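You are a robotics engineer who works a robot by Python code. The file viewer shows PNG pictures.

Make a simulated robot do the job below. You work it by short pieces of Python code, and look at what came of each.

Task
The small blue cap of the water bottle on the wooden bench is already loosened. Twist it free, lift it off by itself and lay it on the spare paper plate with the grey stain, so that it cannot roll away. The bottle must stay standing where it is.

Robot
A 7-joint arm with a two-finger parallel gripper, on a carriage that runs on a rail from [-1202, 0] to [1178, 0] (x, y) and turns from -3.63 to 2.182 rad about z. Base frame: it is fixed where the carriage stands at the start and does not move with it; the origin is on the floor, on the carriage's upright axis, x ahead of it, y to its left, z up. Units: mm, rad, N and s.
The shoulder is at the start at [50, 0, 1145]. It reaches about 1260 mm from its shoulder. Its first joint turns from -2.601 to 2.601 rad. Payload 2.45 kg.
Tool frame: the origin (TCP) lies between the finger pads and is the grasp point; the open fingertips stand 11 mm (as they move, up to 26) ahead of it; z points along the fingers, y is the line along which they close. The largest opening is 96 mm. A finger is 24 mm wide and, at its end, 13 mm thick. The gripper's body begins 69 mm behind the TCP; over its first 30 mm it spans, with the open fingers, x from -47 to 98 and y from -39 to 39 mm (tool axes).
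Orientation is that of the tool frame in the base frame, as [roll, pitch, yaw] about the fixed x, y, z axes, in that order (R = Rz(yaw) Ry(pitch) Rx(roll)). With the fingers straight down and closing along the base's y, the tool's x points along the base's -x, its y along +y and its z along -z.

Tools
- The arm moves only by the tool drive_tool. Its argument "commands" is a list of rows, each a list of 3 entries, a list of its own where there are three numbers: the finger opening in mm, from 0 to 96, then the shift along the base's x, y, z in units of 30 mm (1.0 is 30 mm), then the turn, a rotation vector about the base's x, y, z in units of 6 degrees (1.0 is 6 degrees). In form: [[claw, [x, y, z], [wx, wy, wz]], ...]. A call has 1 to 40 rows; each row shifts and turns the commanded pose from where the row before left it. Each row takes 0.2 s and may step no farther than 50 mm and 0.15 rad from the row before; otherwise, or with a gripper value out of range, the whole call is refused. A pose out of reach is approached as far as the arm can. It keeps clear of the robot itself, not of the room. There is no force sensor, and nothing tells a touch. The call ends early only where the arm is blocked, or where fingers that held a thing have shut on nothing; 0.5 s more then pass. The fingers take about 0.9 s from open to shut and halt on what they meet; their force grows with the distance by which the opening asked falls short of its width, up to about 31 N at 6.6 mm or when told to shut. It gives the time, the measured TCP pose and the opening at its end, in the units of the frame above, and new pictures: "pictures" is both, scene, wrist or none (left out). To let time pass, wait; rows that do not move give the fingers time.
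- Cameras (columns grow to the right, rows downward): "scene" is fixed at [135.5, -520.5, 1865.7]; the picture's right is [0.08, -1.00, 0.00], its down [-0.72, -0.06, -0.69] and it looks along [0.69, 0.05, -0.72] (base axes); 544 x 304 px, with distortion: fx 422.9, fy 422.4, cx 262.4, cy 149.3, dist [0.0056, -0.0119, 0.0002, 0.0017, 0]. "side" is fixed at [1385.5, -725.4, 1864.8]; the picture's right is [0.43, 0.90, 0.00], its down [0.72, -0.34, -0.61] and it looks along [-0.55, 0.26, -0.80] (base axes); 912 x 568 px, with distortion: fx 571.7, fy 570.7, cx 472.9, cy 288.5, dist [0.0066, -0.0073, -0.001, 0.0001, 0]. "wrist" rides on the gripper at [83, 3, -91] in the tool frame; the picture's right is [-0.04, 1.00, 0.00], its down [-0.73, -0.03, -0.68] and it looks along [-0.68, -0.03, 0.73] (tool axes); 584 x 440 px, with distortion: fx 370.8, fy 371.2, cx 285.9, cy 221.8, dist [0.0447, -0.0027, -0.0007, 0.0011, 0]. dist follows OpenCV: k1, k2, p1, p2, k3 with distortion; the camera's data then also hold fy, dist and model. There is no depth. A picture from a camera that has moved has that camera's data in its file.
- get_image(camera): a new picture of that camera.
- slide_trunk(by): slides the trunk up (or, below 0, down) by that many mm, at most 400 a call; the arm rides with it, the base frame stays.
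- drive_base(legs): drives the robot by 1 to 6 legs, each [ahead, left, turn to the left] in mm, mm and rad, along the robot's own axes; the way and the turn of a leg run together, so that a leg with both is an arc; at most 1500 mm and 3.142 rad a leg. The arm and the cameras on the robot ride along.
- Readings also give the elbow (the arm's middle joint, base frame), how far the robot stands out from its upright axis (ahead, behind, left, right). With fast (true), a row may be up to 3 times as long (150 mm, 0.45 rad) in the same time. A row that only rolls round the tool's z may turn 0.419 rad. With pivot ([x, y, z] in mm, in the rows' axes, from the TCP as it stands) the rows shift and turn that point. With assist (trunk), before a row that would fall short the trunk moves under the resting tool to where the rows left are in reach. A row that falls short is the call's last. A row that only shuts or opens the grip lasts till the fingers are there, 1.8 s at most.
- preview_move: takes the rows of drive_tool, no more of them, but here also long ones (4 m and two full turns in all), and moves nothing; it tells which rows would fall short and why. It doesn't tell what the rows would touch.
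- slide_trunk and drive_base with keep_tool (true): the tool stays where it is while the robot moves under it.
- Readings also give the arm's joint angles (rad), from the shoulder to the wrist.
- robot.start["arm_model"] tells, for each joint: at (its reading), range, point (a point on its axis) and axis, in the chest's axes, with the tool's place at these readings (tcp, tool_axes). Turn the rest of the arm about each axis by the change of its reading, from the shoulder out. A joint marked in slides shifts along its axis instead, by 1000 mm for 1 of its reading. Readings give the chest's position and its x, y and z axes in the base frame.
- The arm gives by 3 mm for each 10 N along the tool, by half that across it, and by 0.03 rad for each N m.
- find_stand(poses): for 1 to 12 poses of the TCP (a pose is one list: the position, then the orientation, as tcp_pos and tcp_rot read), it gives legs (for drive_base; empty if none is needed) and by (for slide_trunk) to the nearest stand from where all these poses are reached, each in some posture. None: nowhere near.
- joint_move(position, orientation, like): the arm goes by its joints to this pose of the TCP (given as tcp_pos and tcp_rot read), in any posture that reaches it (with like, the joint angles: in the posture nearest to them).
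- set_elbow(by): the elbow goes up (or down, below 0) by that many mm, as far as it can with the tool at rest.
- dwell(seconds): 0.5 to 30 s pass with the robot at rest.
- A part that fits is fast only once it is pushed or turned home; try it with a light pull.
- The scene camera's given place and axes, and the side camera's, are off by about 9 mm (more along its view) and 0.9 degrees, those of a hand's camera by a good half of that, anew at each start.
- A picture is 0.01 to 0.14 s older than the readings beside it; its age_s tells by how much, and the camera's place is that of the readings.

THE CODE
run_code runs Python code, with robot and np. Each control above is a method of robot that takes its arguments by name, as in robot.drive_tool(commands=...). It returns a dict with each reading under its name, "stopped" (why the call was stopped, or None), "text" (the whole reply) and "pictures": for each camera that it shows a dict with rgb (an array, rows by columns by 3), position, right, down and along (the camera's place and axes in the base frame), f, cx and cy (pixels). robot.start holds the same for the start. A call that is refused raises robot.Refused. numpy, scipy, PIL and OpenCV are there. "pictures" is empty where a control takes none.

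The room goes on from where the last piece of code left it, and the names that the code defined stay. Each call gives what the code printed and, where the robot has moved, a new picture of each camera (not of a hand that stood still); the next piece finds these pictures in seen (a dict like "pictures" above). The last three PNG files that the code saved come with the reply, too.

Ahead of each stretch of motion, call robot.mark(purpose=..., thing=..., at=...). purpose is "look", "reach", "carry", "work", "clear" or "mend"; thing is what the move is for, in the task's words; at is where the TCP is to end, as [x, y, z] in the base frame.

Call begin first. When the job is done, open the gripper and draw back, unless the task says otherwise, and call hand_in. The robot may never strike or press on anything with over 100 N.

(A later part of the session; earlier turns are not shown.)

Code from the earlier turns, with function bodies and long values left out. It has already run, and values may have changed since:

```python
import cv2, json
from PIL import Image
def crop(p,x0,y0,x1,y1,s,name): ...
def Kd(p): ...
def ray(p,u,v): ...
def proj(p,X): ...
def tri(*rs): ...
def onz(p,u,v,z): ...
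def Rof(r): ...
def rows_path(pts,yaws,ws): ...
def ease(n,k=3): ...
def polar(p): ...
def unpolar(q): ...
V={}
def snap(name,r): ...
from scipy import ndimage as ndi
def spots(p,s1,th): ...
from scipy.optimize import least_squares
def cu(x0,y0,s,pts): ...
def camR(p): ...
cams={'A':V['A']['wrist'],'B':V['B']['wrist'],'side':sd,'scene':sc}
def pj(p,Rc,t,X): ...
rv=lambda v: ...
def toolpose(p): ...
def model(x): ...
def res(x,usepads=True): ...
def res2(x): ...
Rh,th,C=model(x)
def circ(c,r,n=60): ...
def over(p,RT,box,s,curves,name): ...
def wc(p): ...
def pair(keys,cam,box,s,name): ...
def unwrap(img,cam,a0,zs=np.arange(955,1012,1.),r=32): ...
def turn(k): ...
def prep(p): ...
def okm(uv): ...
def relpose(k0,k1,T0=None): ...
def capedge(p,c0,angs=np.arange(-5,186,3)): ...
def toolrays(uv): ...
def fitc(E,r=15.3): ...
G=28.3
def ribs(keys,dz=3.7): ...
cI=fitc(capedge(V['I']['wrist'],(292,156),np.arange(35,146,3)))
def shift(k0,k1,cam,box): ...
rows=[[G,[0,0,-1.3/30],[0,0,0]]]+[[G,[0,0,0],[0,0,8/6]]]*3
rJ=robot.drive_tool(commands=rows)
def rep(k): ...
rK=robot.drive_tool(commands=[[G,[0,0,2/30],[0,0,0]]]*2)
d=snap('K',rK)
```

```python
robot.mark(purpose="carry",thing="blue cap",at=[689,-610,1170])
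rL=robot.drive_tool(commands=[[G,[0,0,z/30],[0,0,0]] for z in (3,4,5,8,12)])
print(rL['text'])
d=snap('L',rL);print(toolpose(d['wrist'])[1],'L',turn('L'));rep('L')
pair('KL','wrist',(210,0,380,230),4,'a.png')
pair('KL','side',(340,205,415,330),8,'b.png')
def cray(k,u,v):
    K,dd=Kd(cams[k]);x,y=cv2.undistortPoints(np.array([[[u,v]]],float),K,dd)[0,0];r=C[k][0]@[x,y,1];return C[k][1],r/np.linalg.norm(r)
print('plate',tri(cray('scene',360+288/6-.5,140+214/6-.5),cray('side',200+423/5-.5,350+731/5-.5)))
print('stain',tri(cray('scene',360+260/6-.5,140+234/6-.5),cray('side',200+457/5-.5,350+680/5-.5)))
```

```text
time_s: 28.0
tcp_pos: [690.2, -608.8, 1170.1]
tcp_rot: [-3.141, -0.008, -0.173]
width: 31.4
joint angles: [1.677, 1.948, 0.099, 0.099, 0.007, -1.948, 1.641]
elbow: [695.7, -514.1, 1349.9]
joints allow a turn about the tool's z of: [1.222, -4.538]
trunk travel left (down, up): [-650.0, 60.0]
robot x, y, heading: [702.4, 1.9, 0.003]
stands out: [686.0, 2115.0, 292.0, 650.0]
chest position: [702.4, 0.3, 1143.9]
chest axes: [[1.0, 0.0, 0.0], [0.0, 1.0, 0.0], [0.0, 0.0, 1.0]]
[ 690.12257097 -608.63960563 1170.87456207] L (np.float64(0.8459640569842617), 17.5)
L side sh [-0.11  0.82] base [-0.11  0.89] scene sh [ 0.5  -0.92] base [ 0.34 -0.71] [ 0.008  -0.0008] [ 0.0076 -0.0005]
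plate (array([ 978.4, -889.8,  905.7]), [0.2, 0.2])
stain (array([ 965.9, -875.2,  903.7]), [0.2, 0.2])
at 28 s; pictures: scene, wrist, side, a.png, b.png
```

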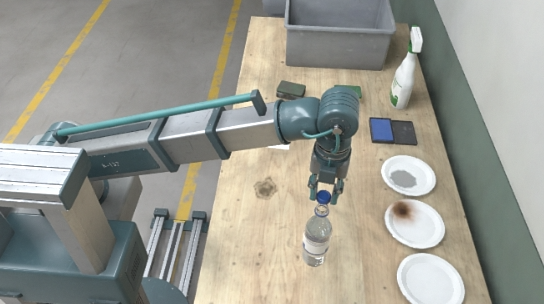

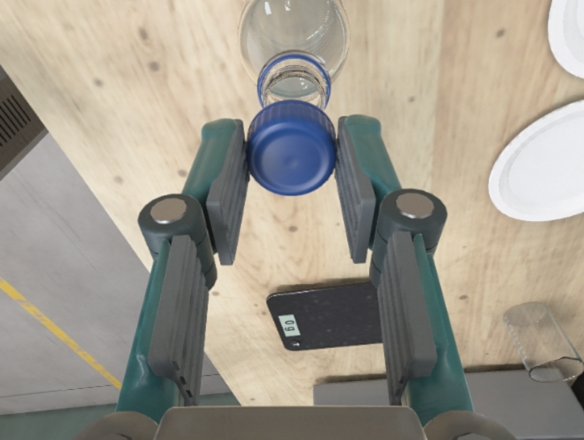

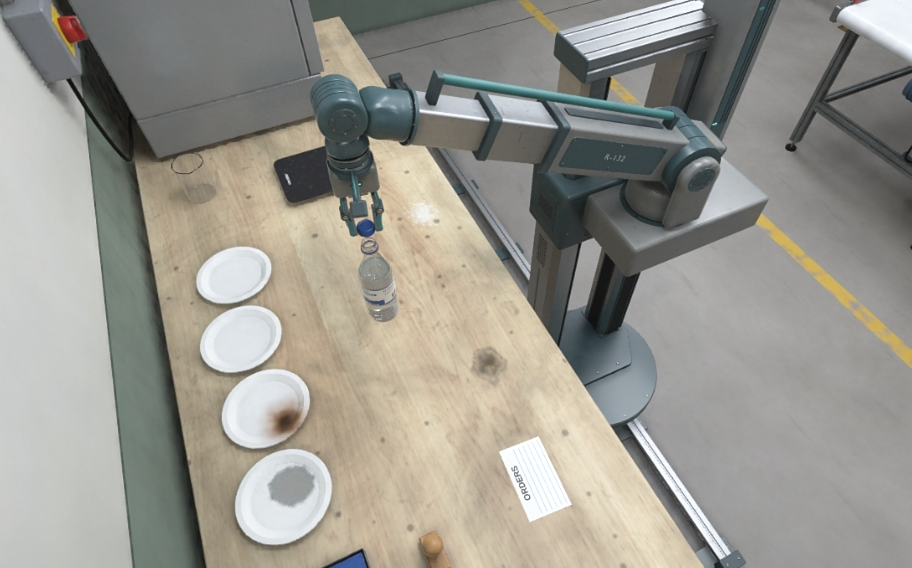

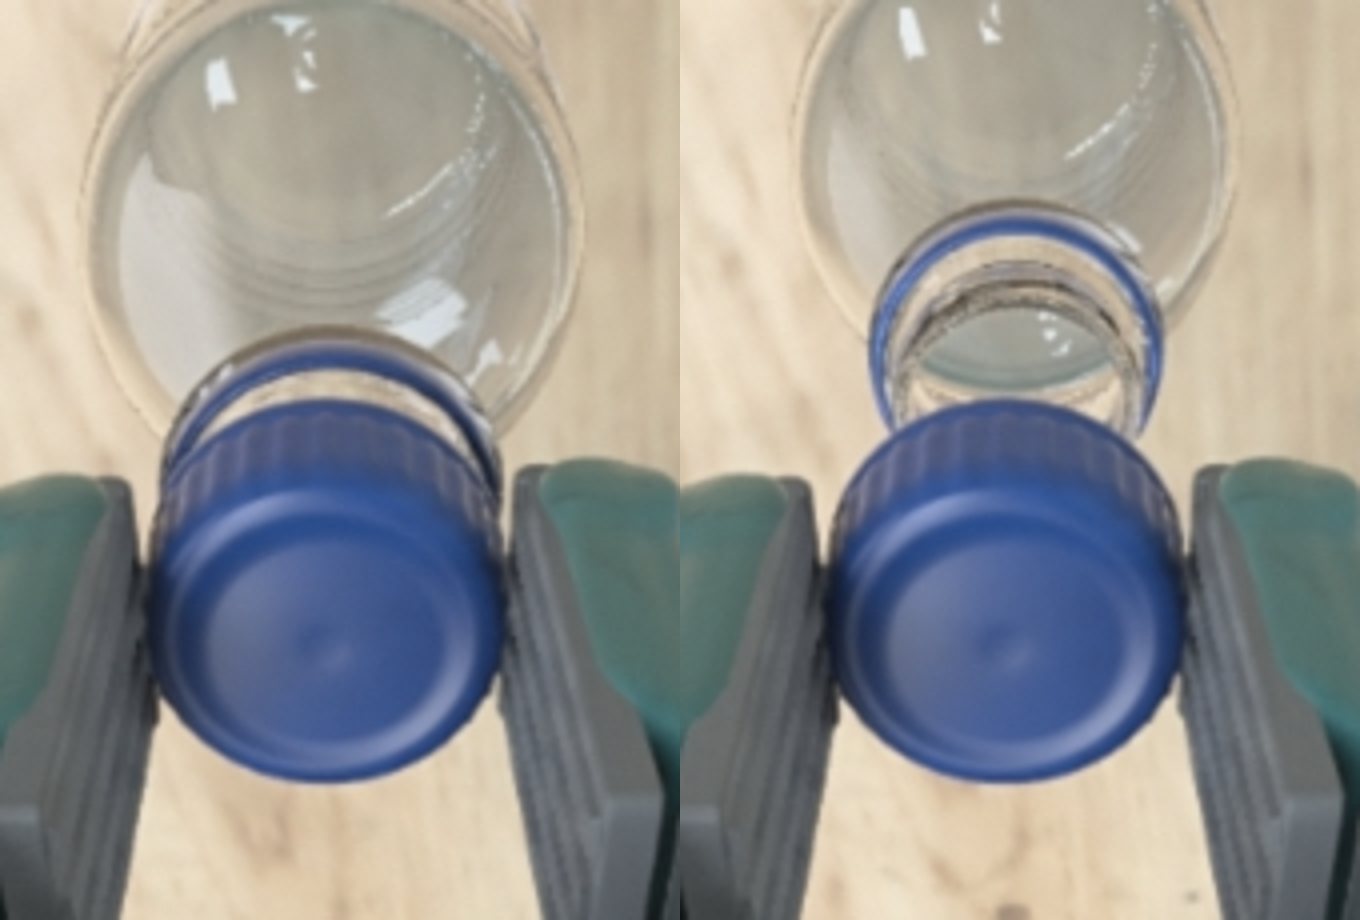

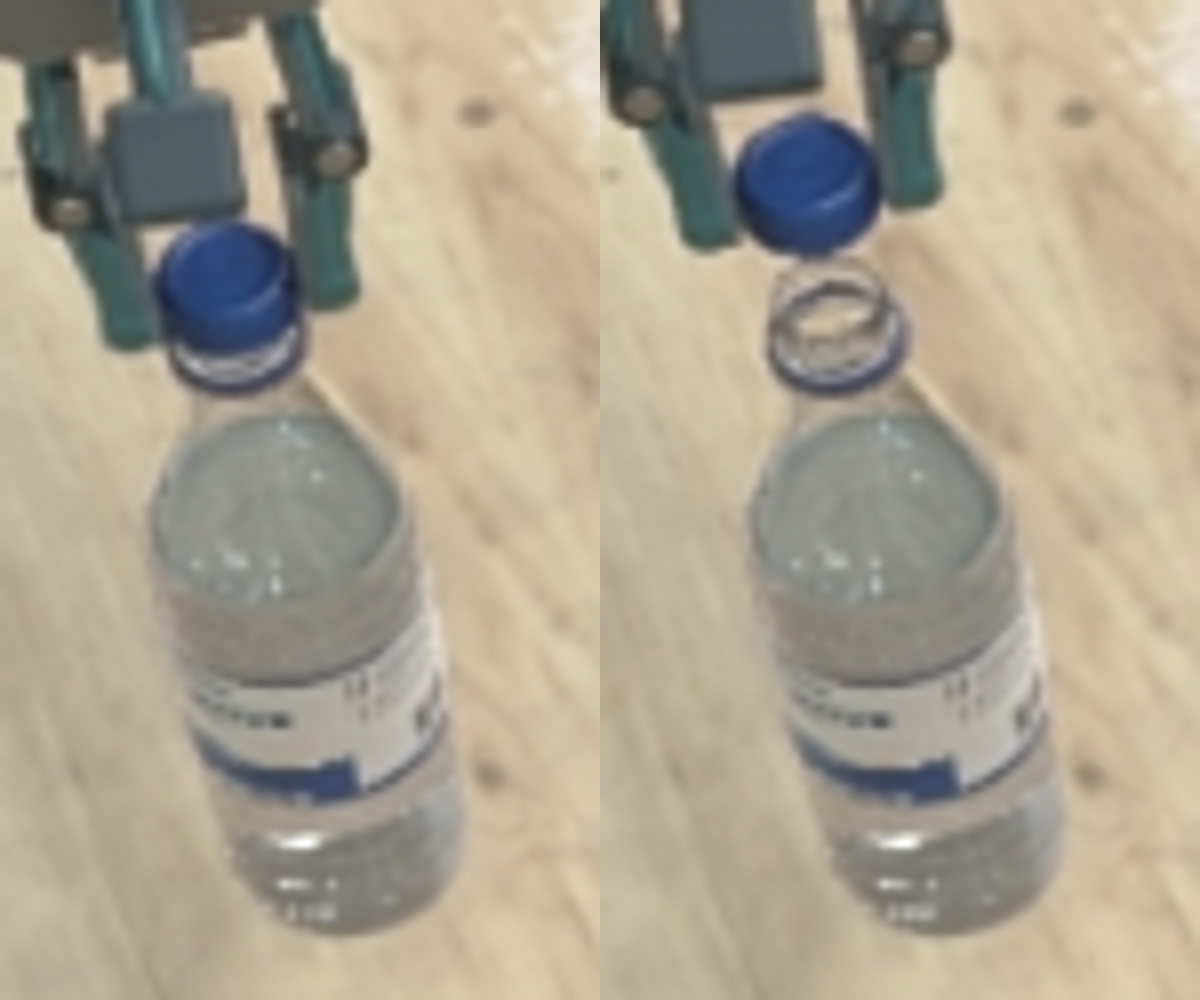

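```python
a0=np.array([690,-609,1170.5]);a3=np.array([978,-888,965.])
a1=a0+[190,-184,10];a2=a3+[0,0,130]
t=np.linspace(0,1,400)[:,None];Bz=(1-t)**3*a0+3*t*(1-t)**2*a1+3*t*t*(1-t)*a2+t**3*a3
L_=np.r_[0,np.cumsum(np.linalg.norm(np.diff(Bz,axis=0),axis=1))];s=ease(15)*L_[-1]
pts=np.c_[[np.interp(s,L_,Bz[:,i]) for i in range(3)]].T
rows=rows_path(pts,np.zeros(16),[G]*16);rows[5][2]=[0,np.degrees(.005)/6,0]
pv=robot.preview_move(commands=rows)['text'];print(pv)
if pv.startswith('every'):
    robot.mark(purpose="carry",thing="blue cap",at=[978,-888,934])
    rM=robot.drive_tool(commands=rows);print(rM['text'])
    d=snap('M',rM);print(toolpose(d['wrist'])[1])
    crop(d['wrist'],0,0,584,440,2,'a.png');crop(d['side'],200,380,360,560,5,'b.png');crop(d['scene'],370,130,450,210,10,'c.png')
```

```text
every row is in reach
time_s: 31.4
tcp_pos: [977.0, -886.8, 965.4]
tcp_rot: [-3.138, -0.003, -0.173]
width: 31.4
joint angles: [1.325, 1.611, 0.229, 0.229, 0.003, -1.613, 1.99]
elbow: [953.8, -795.2, 1178.2]
joints allow a turn about the tool's z of: [0.873, -4.887]
trunk travel left (down, up): [-650.0, 60.0]
robot x, y, heading: [702.4, 1.9, 0.003]
stands out: [686.0, 2115.0, 292.0, 933.0]
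chest position: [702.4, 0.4, 1144.0]
chest axes: [[1.0, 0.0, 0.0], [0.0, 1.0, -0.0001], [0.0, 0.0001, 1.0]]
[ 976.30476228 -888.07360052  965.16255946]
at 31 s; pictures: scene, wrist, side, a.png, b.png, c.png
```

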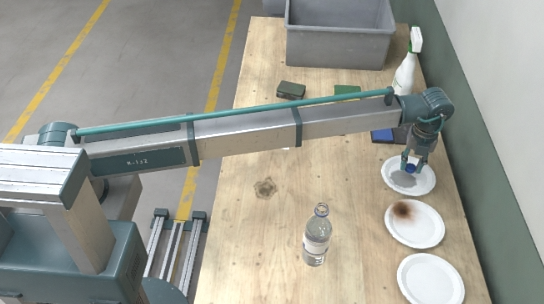

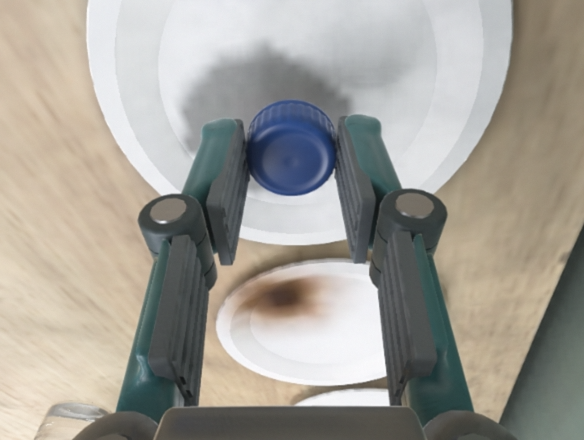

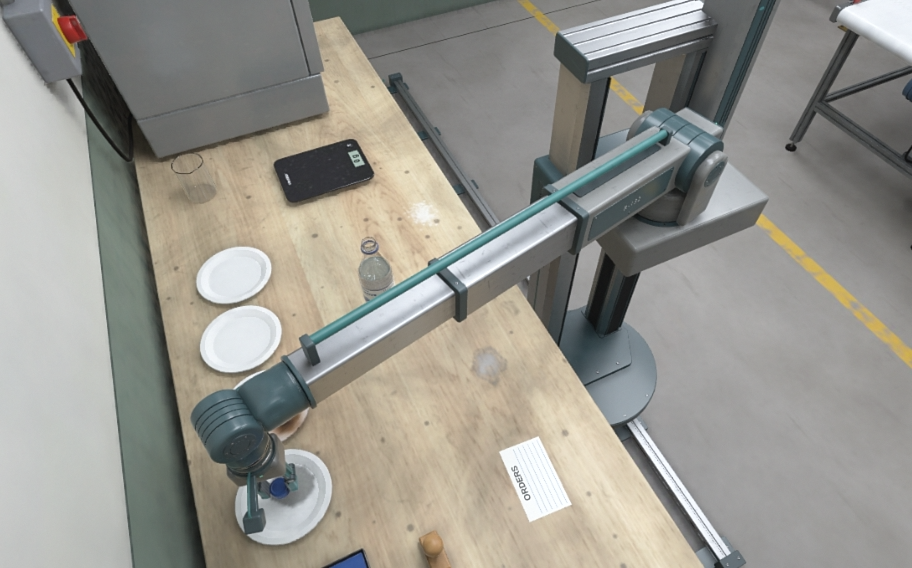

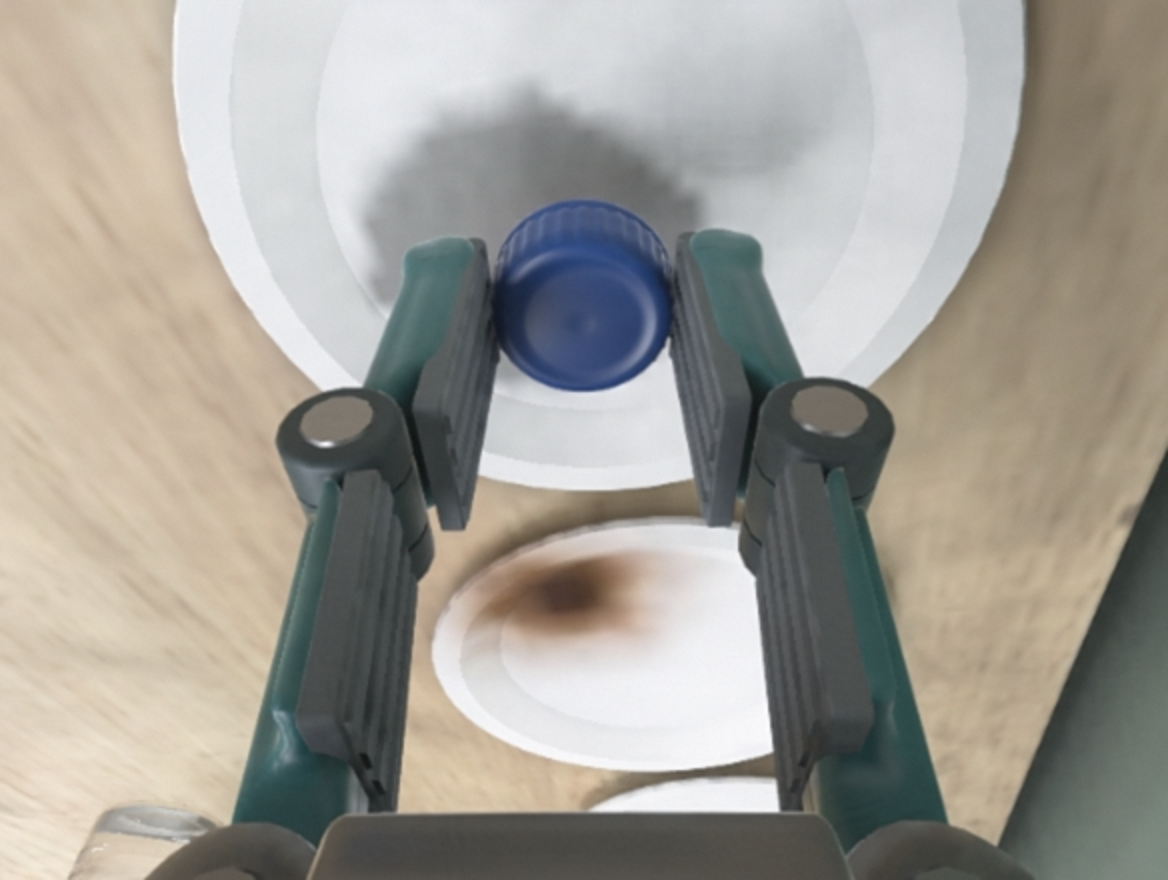

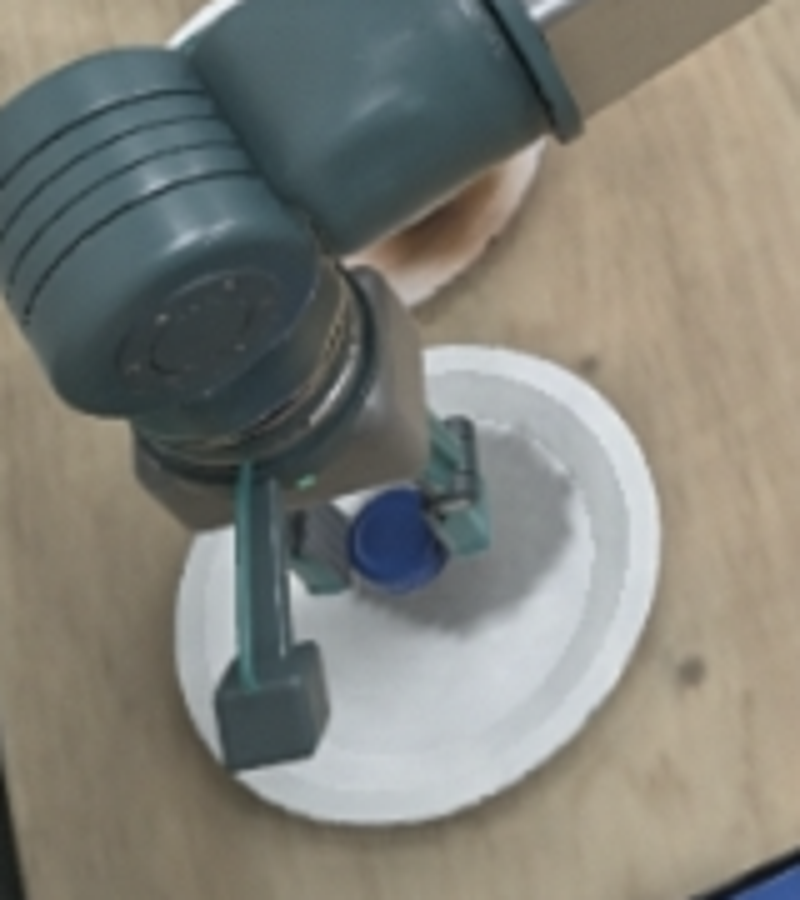

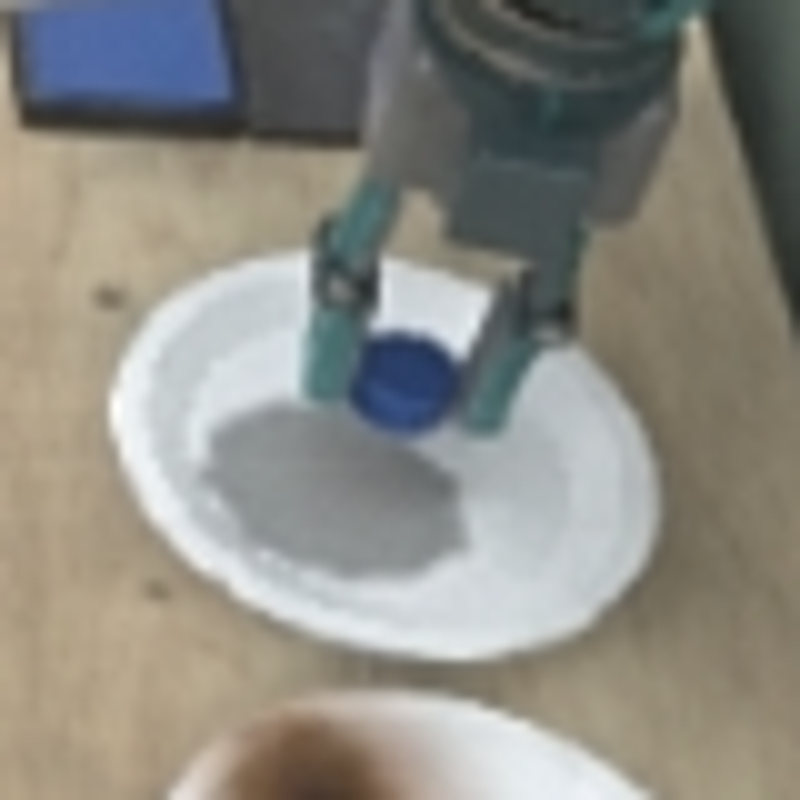

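```python
Rt,tt=toolpose(V['M']['wrist']);tt=(tt+np.array(rM['tcp_pos']))/2
print('cap top model',tt+Rt@[0,0,18.3],'seen',tri(cray('scene',*cu(370,130,10,[(405,372)])[0]),cray('side',*cu(200,380,5,[(400,536)])[0])))
Ew=cu(0,0,2,[(348,3),(326,60),(317,130),(326,205),(350,262),(378,305),(848,3),(868,70),(873,140),(862,215),(835,275),(805,315),(560,409),(630,408)])
Es=cu(200,350,5,[(255,770),(262,710),(290,655),(350,595),(440,566),(590,690),(580,765),(545,830),(480,882),(390,902),(310,875),(270,830)])
Dw=toolrays(Ew)@Rt.T;ow=tt+Rt@th
for z in (898,901,904,907):
    o=[]
    for O,D in ((ow,Dw),(C['side'][1],np.array([cray('side',*e)[1] for e in Es]))):
        X=O+D*((z-O[2])/D[:,2])[:,None]
        f=least_squares(lambda x:np.hypot(X[:,0]-x[0],X[:,1]-x[1])-x[2],[978,-888,55]);o.append((f.x.round(1),f.fun.std().round(2)))
    print(z,o)
for a,b in (((533,84),(462,786)),((362,220),(570,676)),((703,205),(357,750))):
    r_=toolrays(cu(0,0,2,[a]))[0]@Rt.T;print(tri((ow,r_/np.linalg.norm(r_)),cray('side',*cu(200,350,5,[b])[0])))
r_=toolrays(cu(0,0,2,[(568,594)]))[0]@Rt.T;print('brown',tri((ow,r_/np.linalg.norm(r_)),cray('side',*cu(200,350,5,[(428,356)])[0]),cray('scene',*cu(360,140,6,[(253,422)])[0])))
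```

```text
cap top model [ 976.716815   -887.38665682  946.98146187] seen (array([ 977.5, -886.7,  944.6]), [0.5, 0.5])
898 [(array([ 975.2, -889.4,   57.9]), np.float64(0.35)), (array([ 974.1, -890. ,   55.9]), np.float64(0.74))]
901 [(array([ 976.6, -889.6,   56.8]), np.float64(0.34)), (array([ 975.4, -889.5,   55.7]), np.float64(0.73))]
904 [(array([ 977.9, -889.8,   55.7]), np.float64(0.34)), (array([ 976.7, -889. ,   55.5]), np.float64(0.73))]
907 [(array([ 979.3, -890.1,   54.5]), np.float64(0.33)), (array([ 978. , -888.5,   55.3]), np.float64(0.73))]
(array([1002.2, -882.8,  905.1]), [0.9, 0.9])
(array([ 982.4, -840.7,  903.5]), [1.4, 1.4])
(array([ 973.4, -911.6,  903.4]), [0.7, 0.7])
brown (array([ 848.6, -855.2,  905.7]), [1.5, 1.1, 1.1])
at 31 s; pictures: none, as the robot has not moved
```

```python
robot.mark(purpose="carry",thing="blue cap",at=[977,-888,934])
rN=robot.drive_tool(commands=[[G,[0,0,-z/30],[0,0,0]] for z in (10,10,6,3.3,2)]);print(rN['text'])
d=snap('N',rN);print(toolpose(d['wrist'])[1])
pair('MN','wrist',(180,60,400,250),3,'a.png');crop(d['side'],230,450,340,550,8,'b.png');crop(d['scene'],370,130,450,210,10,'c.png')
```

```text
time_s: 32.6
tcp_pos: [977.2, -888.2, 934.3]
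tcp_rot: [-3.138, -0.003, -0.173]
width: 31.4
joint angles: [1.325, 1.576, 0.229, 0.229, 0.003, -1.58, 1.99]
elbow: [951.0, -794.8, 1150.2]
joints allow a turn about the tool's z of: [0.873, -4.887]
trunk travel left (down, up): [-650.0, 60.0]
robot x, y, heading: [702.4, 1.9, 0.003]
stands out: [686.0, 2115.0, 292.0, 934.0]
chest position: [702.4, 0.3, 1144.0]
chest axes: [[1.0, 0.0, 0.0], [0.0, 1.0, 0.0], [0.0, 0.0, 1.0]]
[ 977.27923817 -888.71347785  934.07749979]
at 33 s; pictures: scene, wrist, side, a.png, b.png, c.png
```

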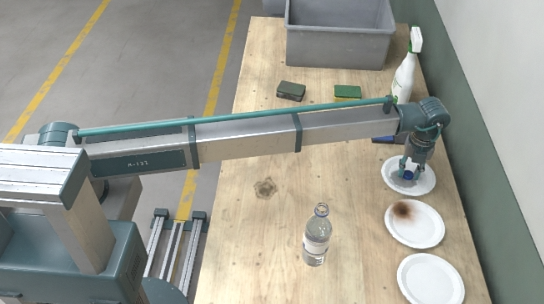

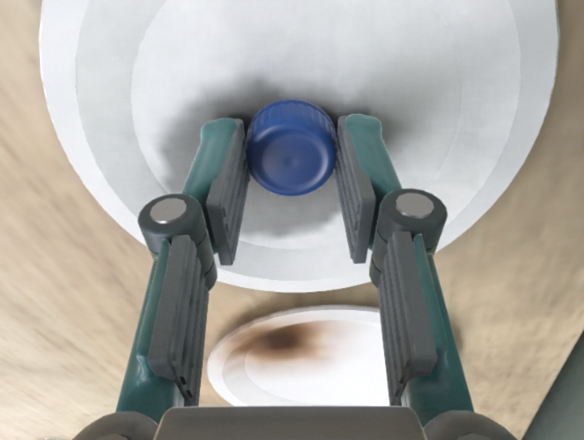

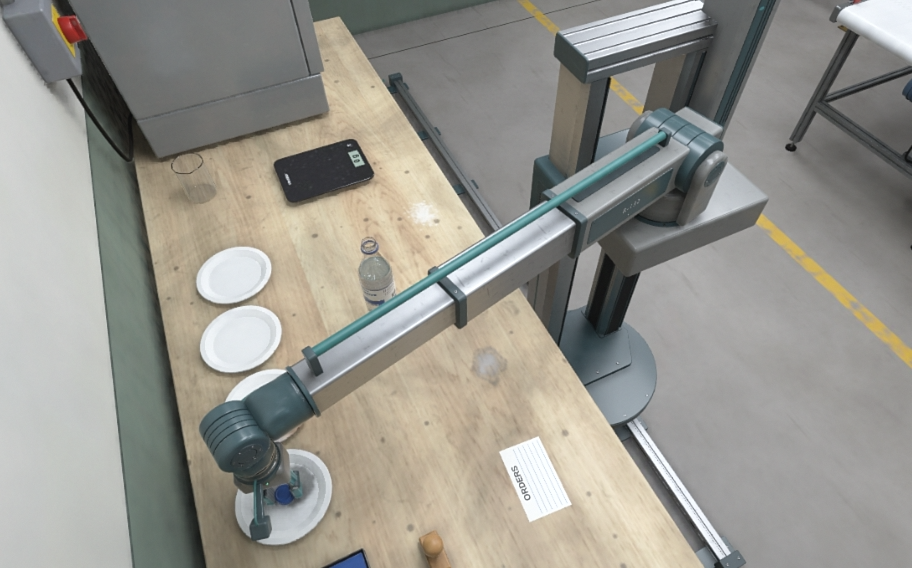

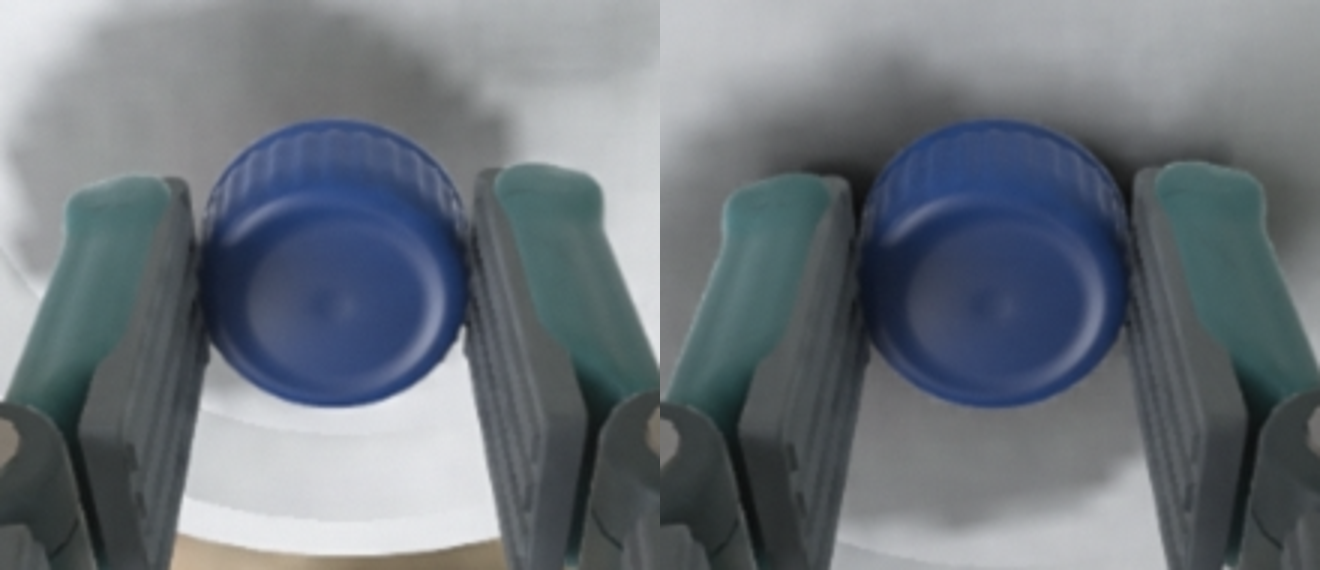

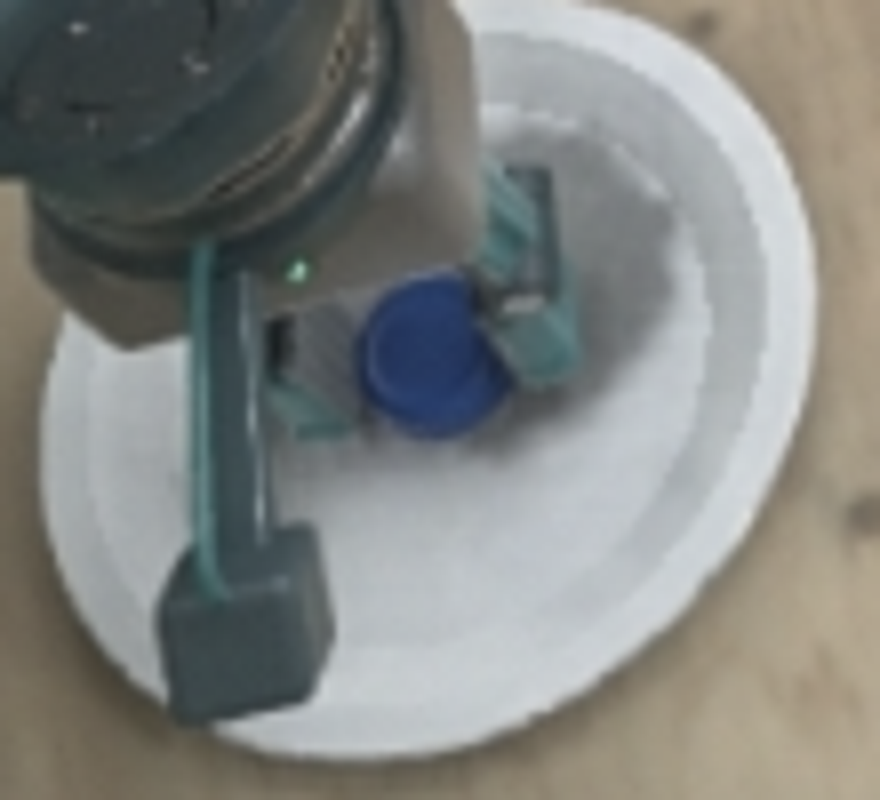

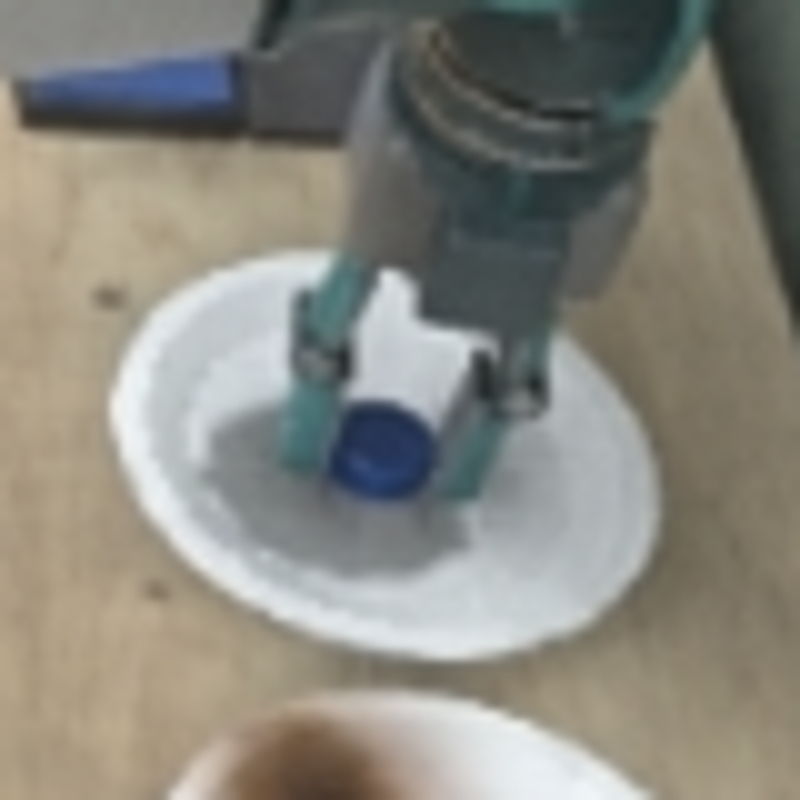

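```python
def flooredge(k,z,r0=55.7):
    p=V[k]['wrist'];R_=Rof(V[k]['r']);t_=(toolpose(p)[1]+np.array(V[k]['r']['tcp_pos']))/2
    g=np.asarray(p['rgb'],float).mean(2);out=[]
    for a in np.radians(np.r_[np.arange(55,105,2),np.arange(235,285,2)]):
        r=np.arange(r0-4,r0+4,.05);pr=0
        for da in np.radians(np.linspace(-2,2,9)):
            X=np.c_[977.9+r*np.cos(a+da),-889.8+r*np.sin(a+da),np.full(len(r),z)];pr=pr+ndi.map_coordinates(g,pj(p,R_@Rh,t_+R_@th,X).T[::-1],order=1)
        i=np.abs(np.gradient(ndi.gaussian_filter1d(pr,7))).argmax();out.append([977.9+r[i]*np.cos(a),-889.8+r[i]*np.sin(a)])
    X=np.array(out);f=least_squares(lambda x:np.hypot(X[:,0]-x[0],X[:,1]-x[1])-x[2],[978,-889,55],loss='cauchy',f_scale=.3);return f.x.round(2),np.median(np.abs(f.fun)).round(2)
for z in (900,902,904,906): print(z,flooredge('M',z),flooredge('N',z))
```

```text
900 (array([ 976.31, -889.28,   57.07]), np.float64(0.03)) (array([ 976.34, -889.29,   57.46]), np.float64(0.05))
902 (array([ 977.25, -889.45,   56.33]), np.float64(0.04)) (array([ 977.48, -889.49,   56.51]), np.float64(0.04))
904 (array([ 978.13, -889.6 ,   55.58]), np.float64(0.03)) (array([ 978.52, -889.69,   55.56]), np.float64(0.04))
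906 (array([ 979.05, -889.76,   54.82]), np.float64(0.04)) (array([ 979.65, -889.9 ,   54.61]), np.float64(0.04))
at 33 s; pictures: none, as the robot has not moved
```

```python
robot.mark(purpose="clear",thing="blue cap",at=[965,-840,1090])
rows=[[48,[0,0,0],[0,0,0]],[48,[0,0,8/30],[0,0,0]],[48,[0,0,20/30],[0,0,0]],[70,[-1/30,5/30,35/30],[0,0,0]],[96,[-4/30,15/30,42/30],[0,0,0]],[96,[-4/30,17/30,35/30],[0,0,0]],[96,[-3/30,11/30,16/30],[0,0,0]]]
rO=robot.drive_tool(commands=rows);print(rO['text'])
d=snap('O',rO)
crop(d['side'],200,420,360,560,6,'b.png');pair('0O','scene',(290,140,450,280),4,'c.png')
print(shift('L','O','scene',(300,223,336,240)),shift('L','O','scene',(298,258,330,272)))
```

```text
time_s: 35.0
tcp_pos: [964.1, -840.8, 1088.6]
tcp_rot: [-3.141, 0.004, -0.172]
width: 96.2
joint angles: [1.323, 1.754, 0.211, 0.211, -0.003, -1.758, 1.991]
elbow: [940.6, -742.9, 1289.9]
joints allow a turn about the tool's z of: [0.873, -4.887]
trunk travel left (down, up): [-650.0, 60.0]
robot x, y, heading: [702.5, 1.9, 0.003]
stands out: [686.0, 2115.0, 292.0, 910.0]
chest position: [702.4, 0.2, 1143.9]
chest axes: [[1.0, 0.0, 0.0], [0.0, 1.0, 0.0001], [0.0, -0.0001, 1.0]]
[-0.01 -0.  ] [-0.34 -0.37]
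at 35 s; pictures: scene, wrist, side, b.png, c.png
```

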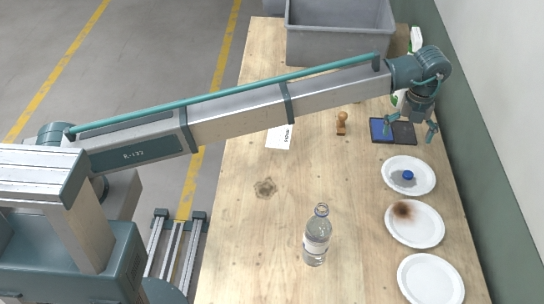

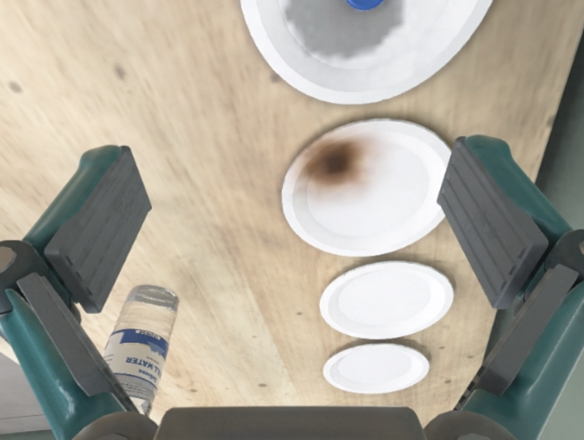

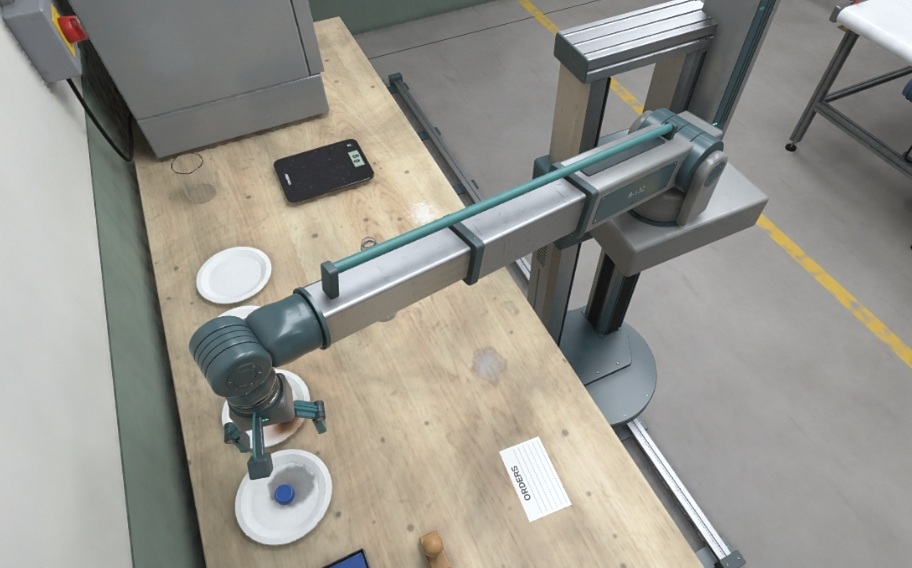

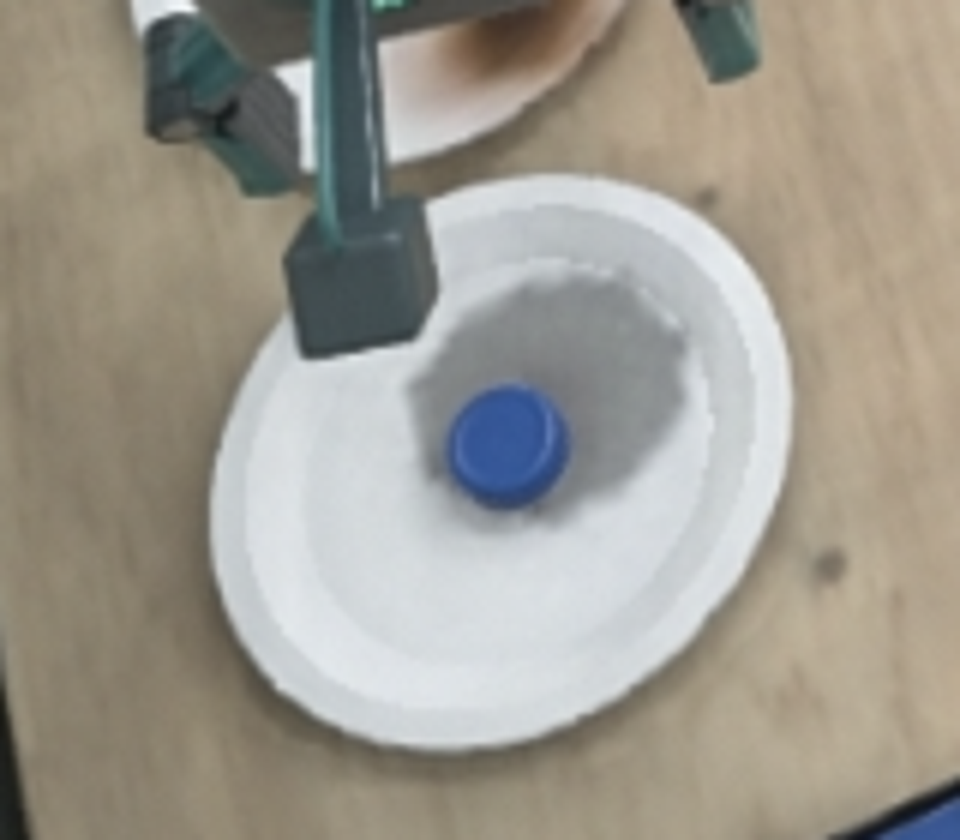

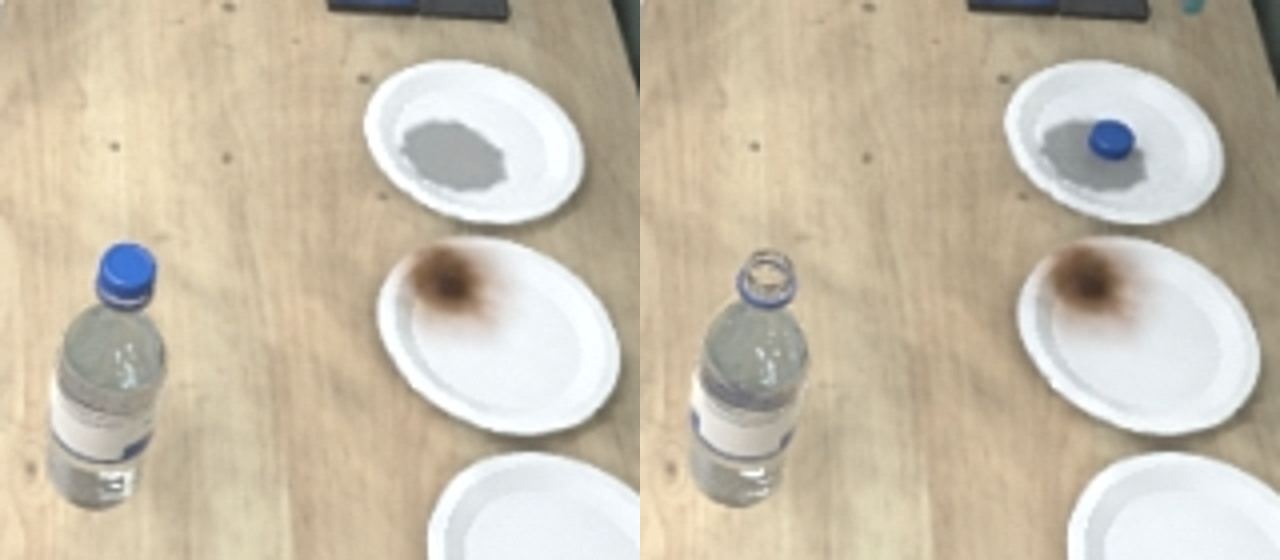

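Request:
hand_in()

```text
Handed in.
```

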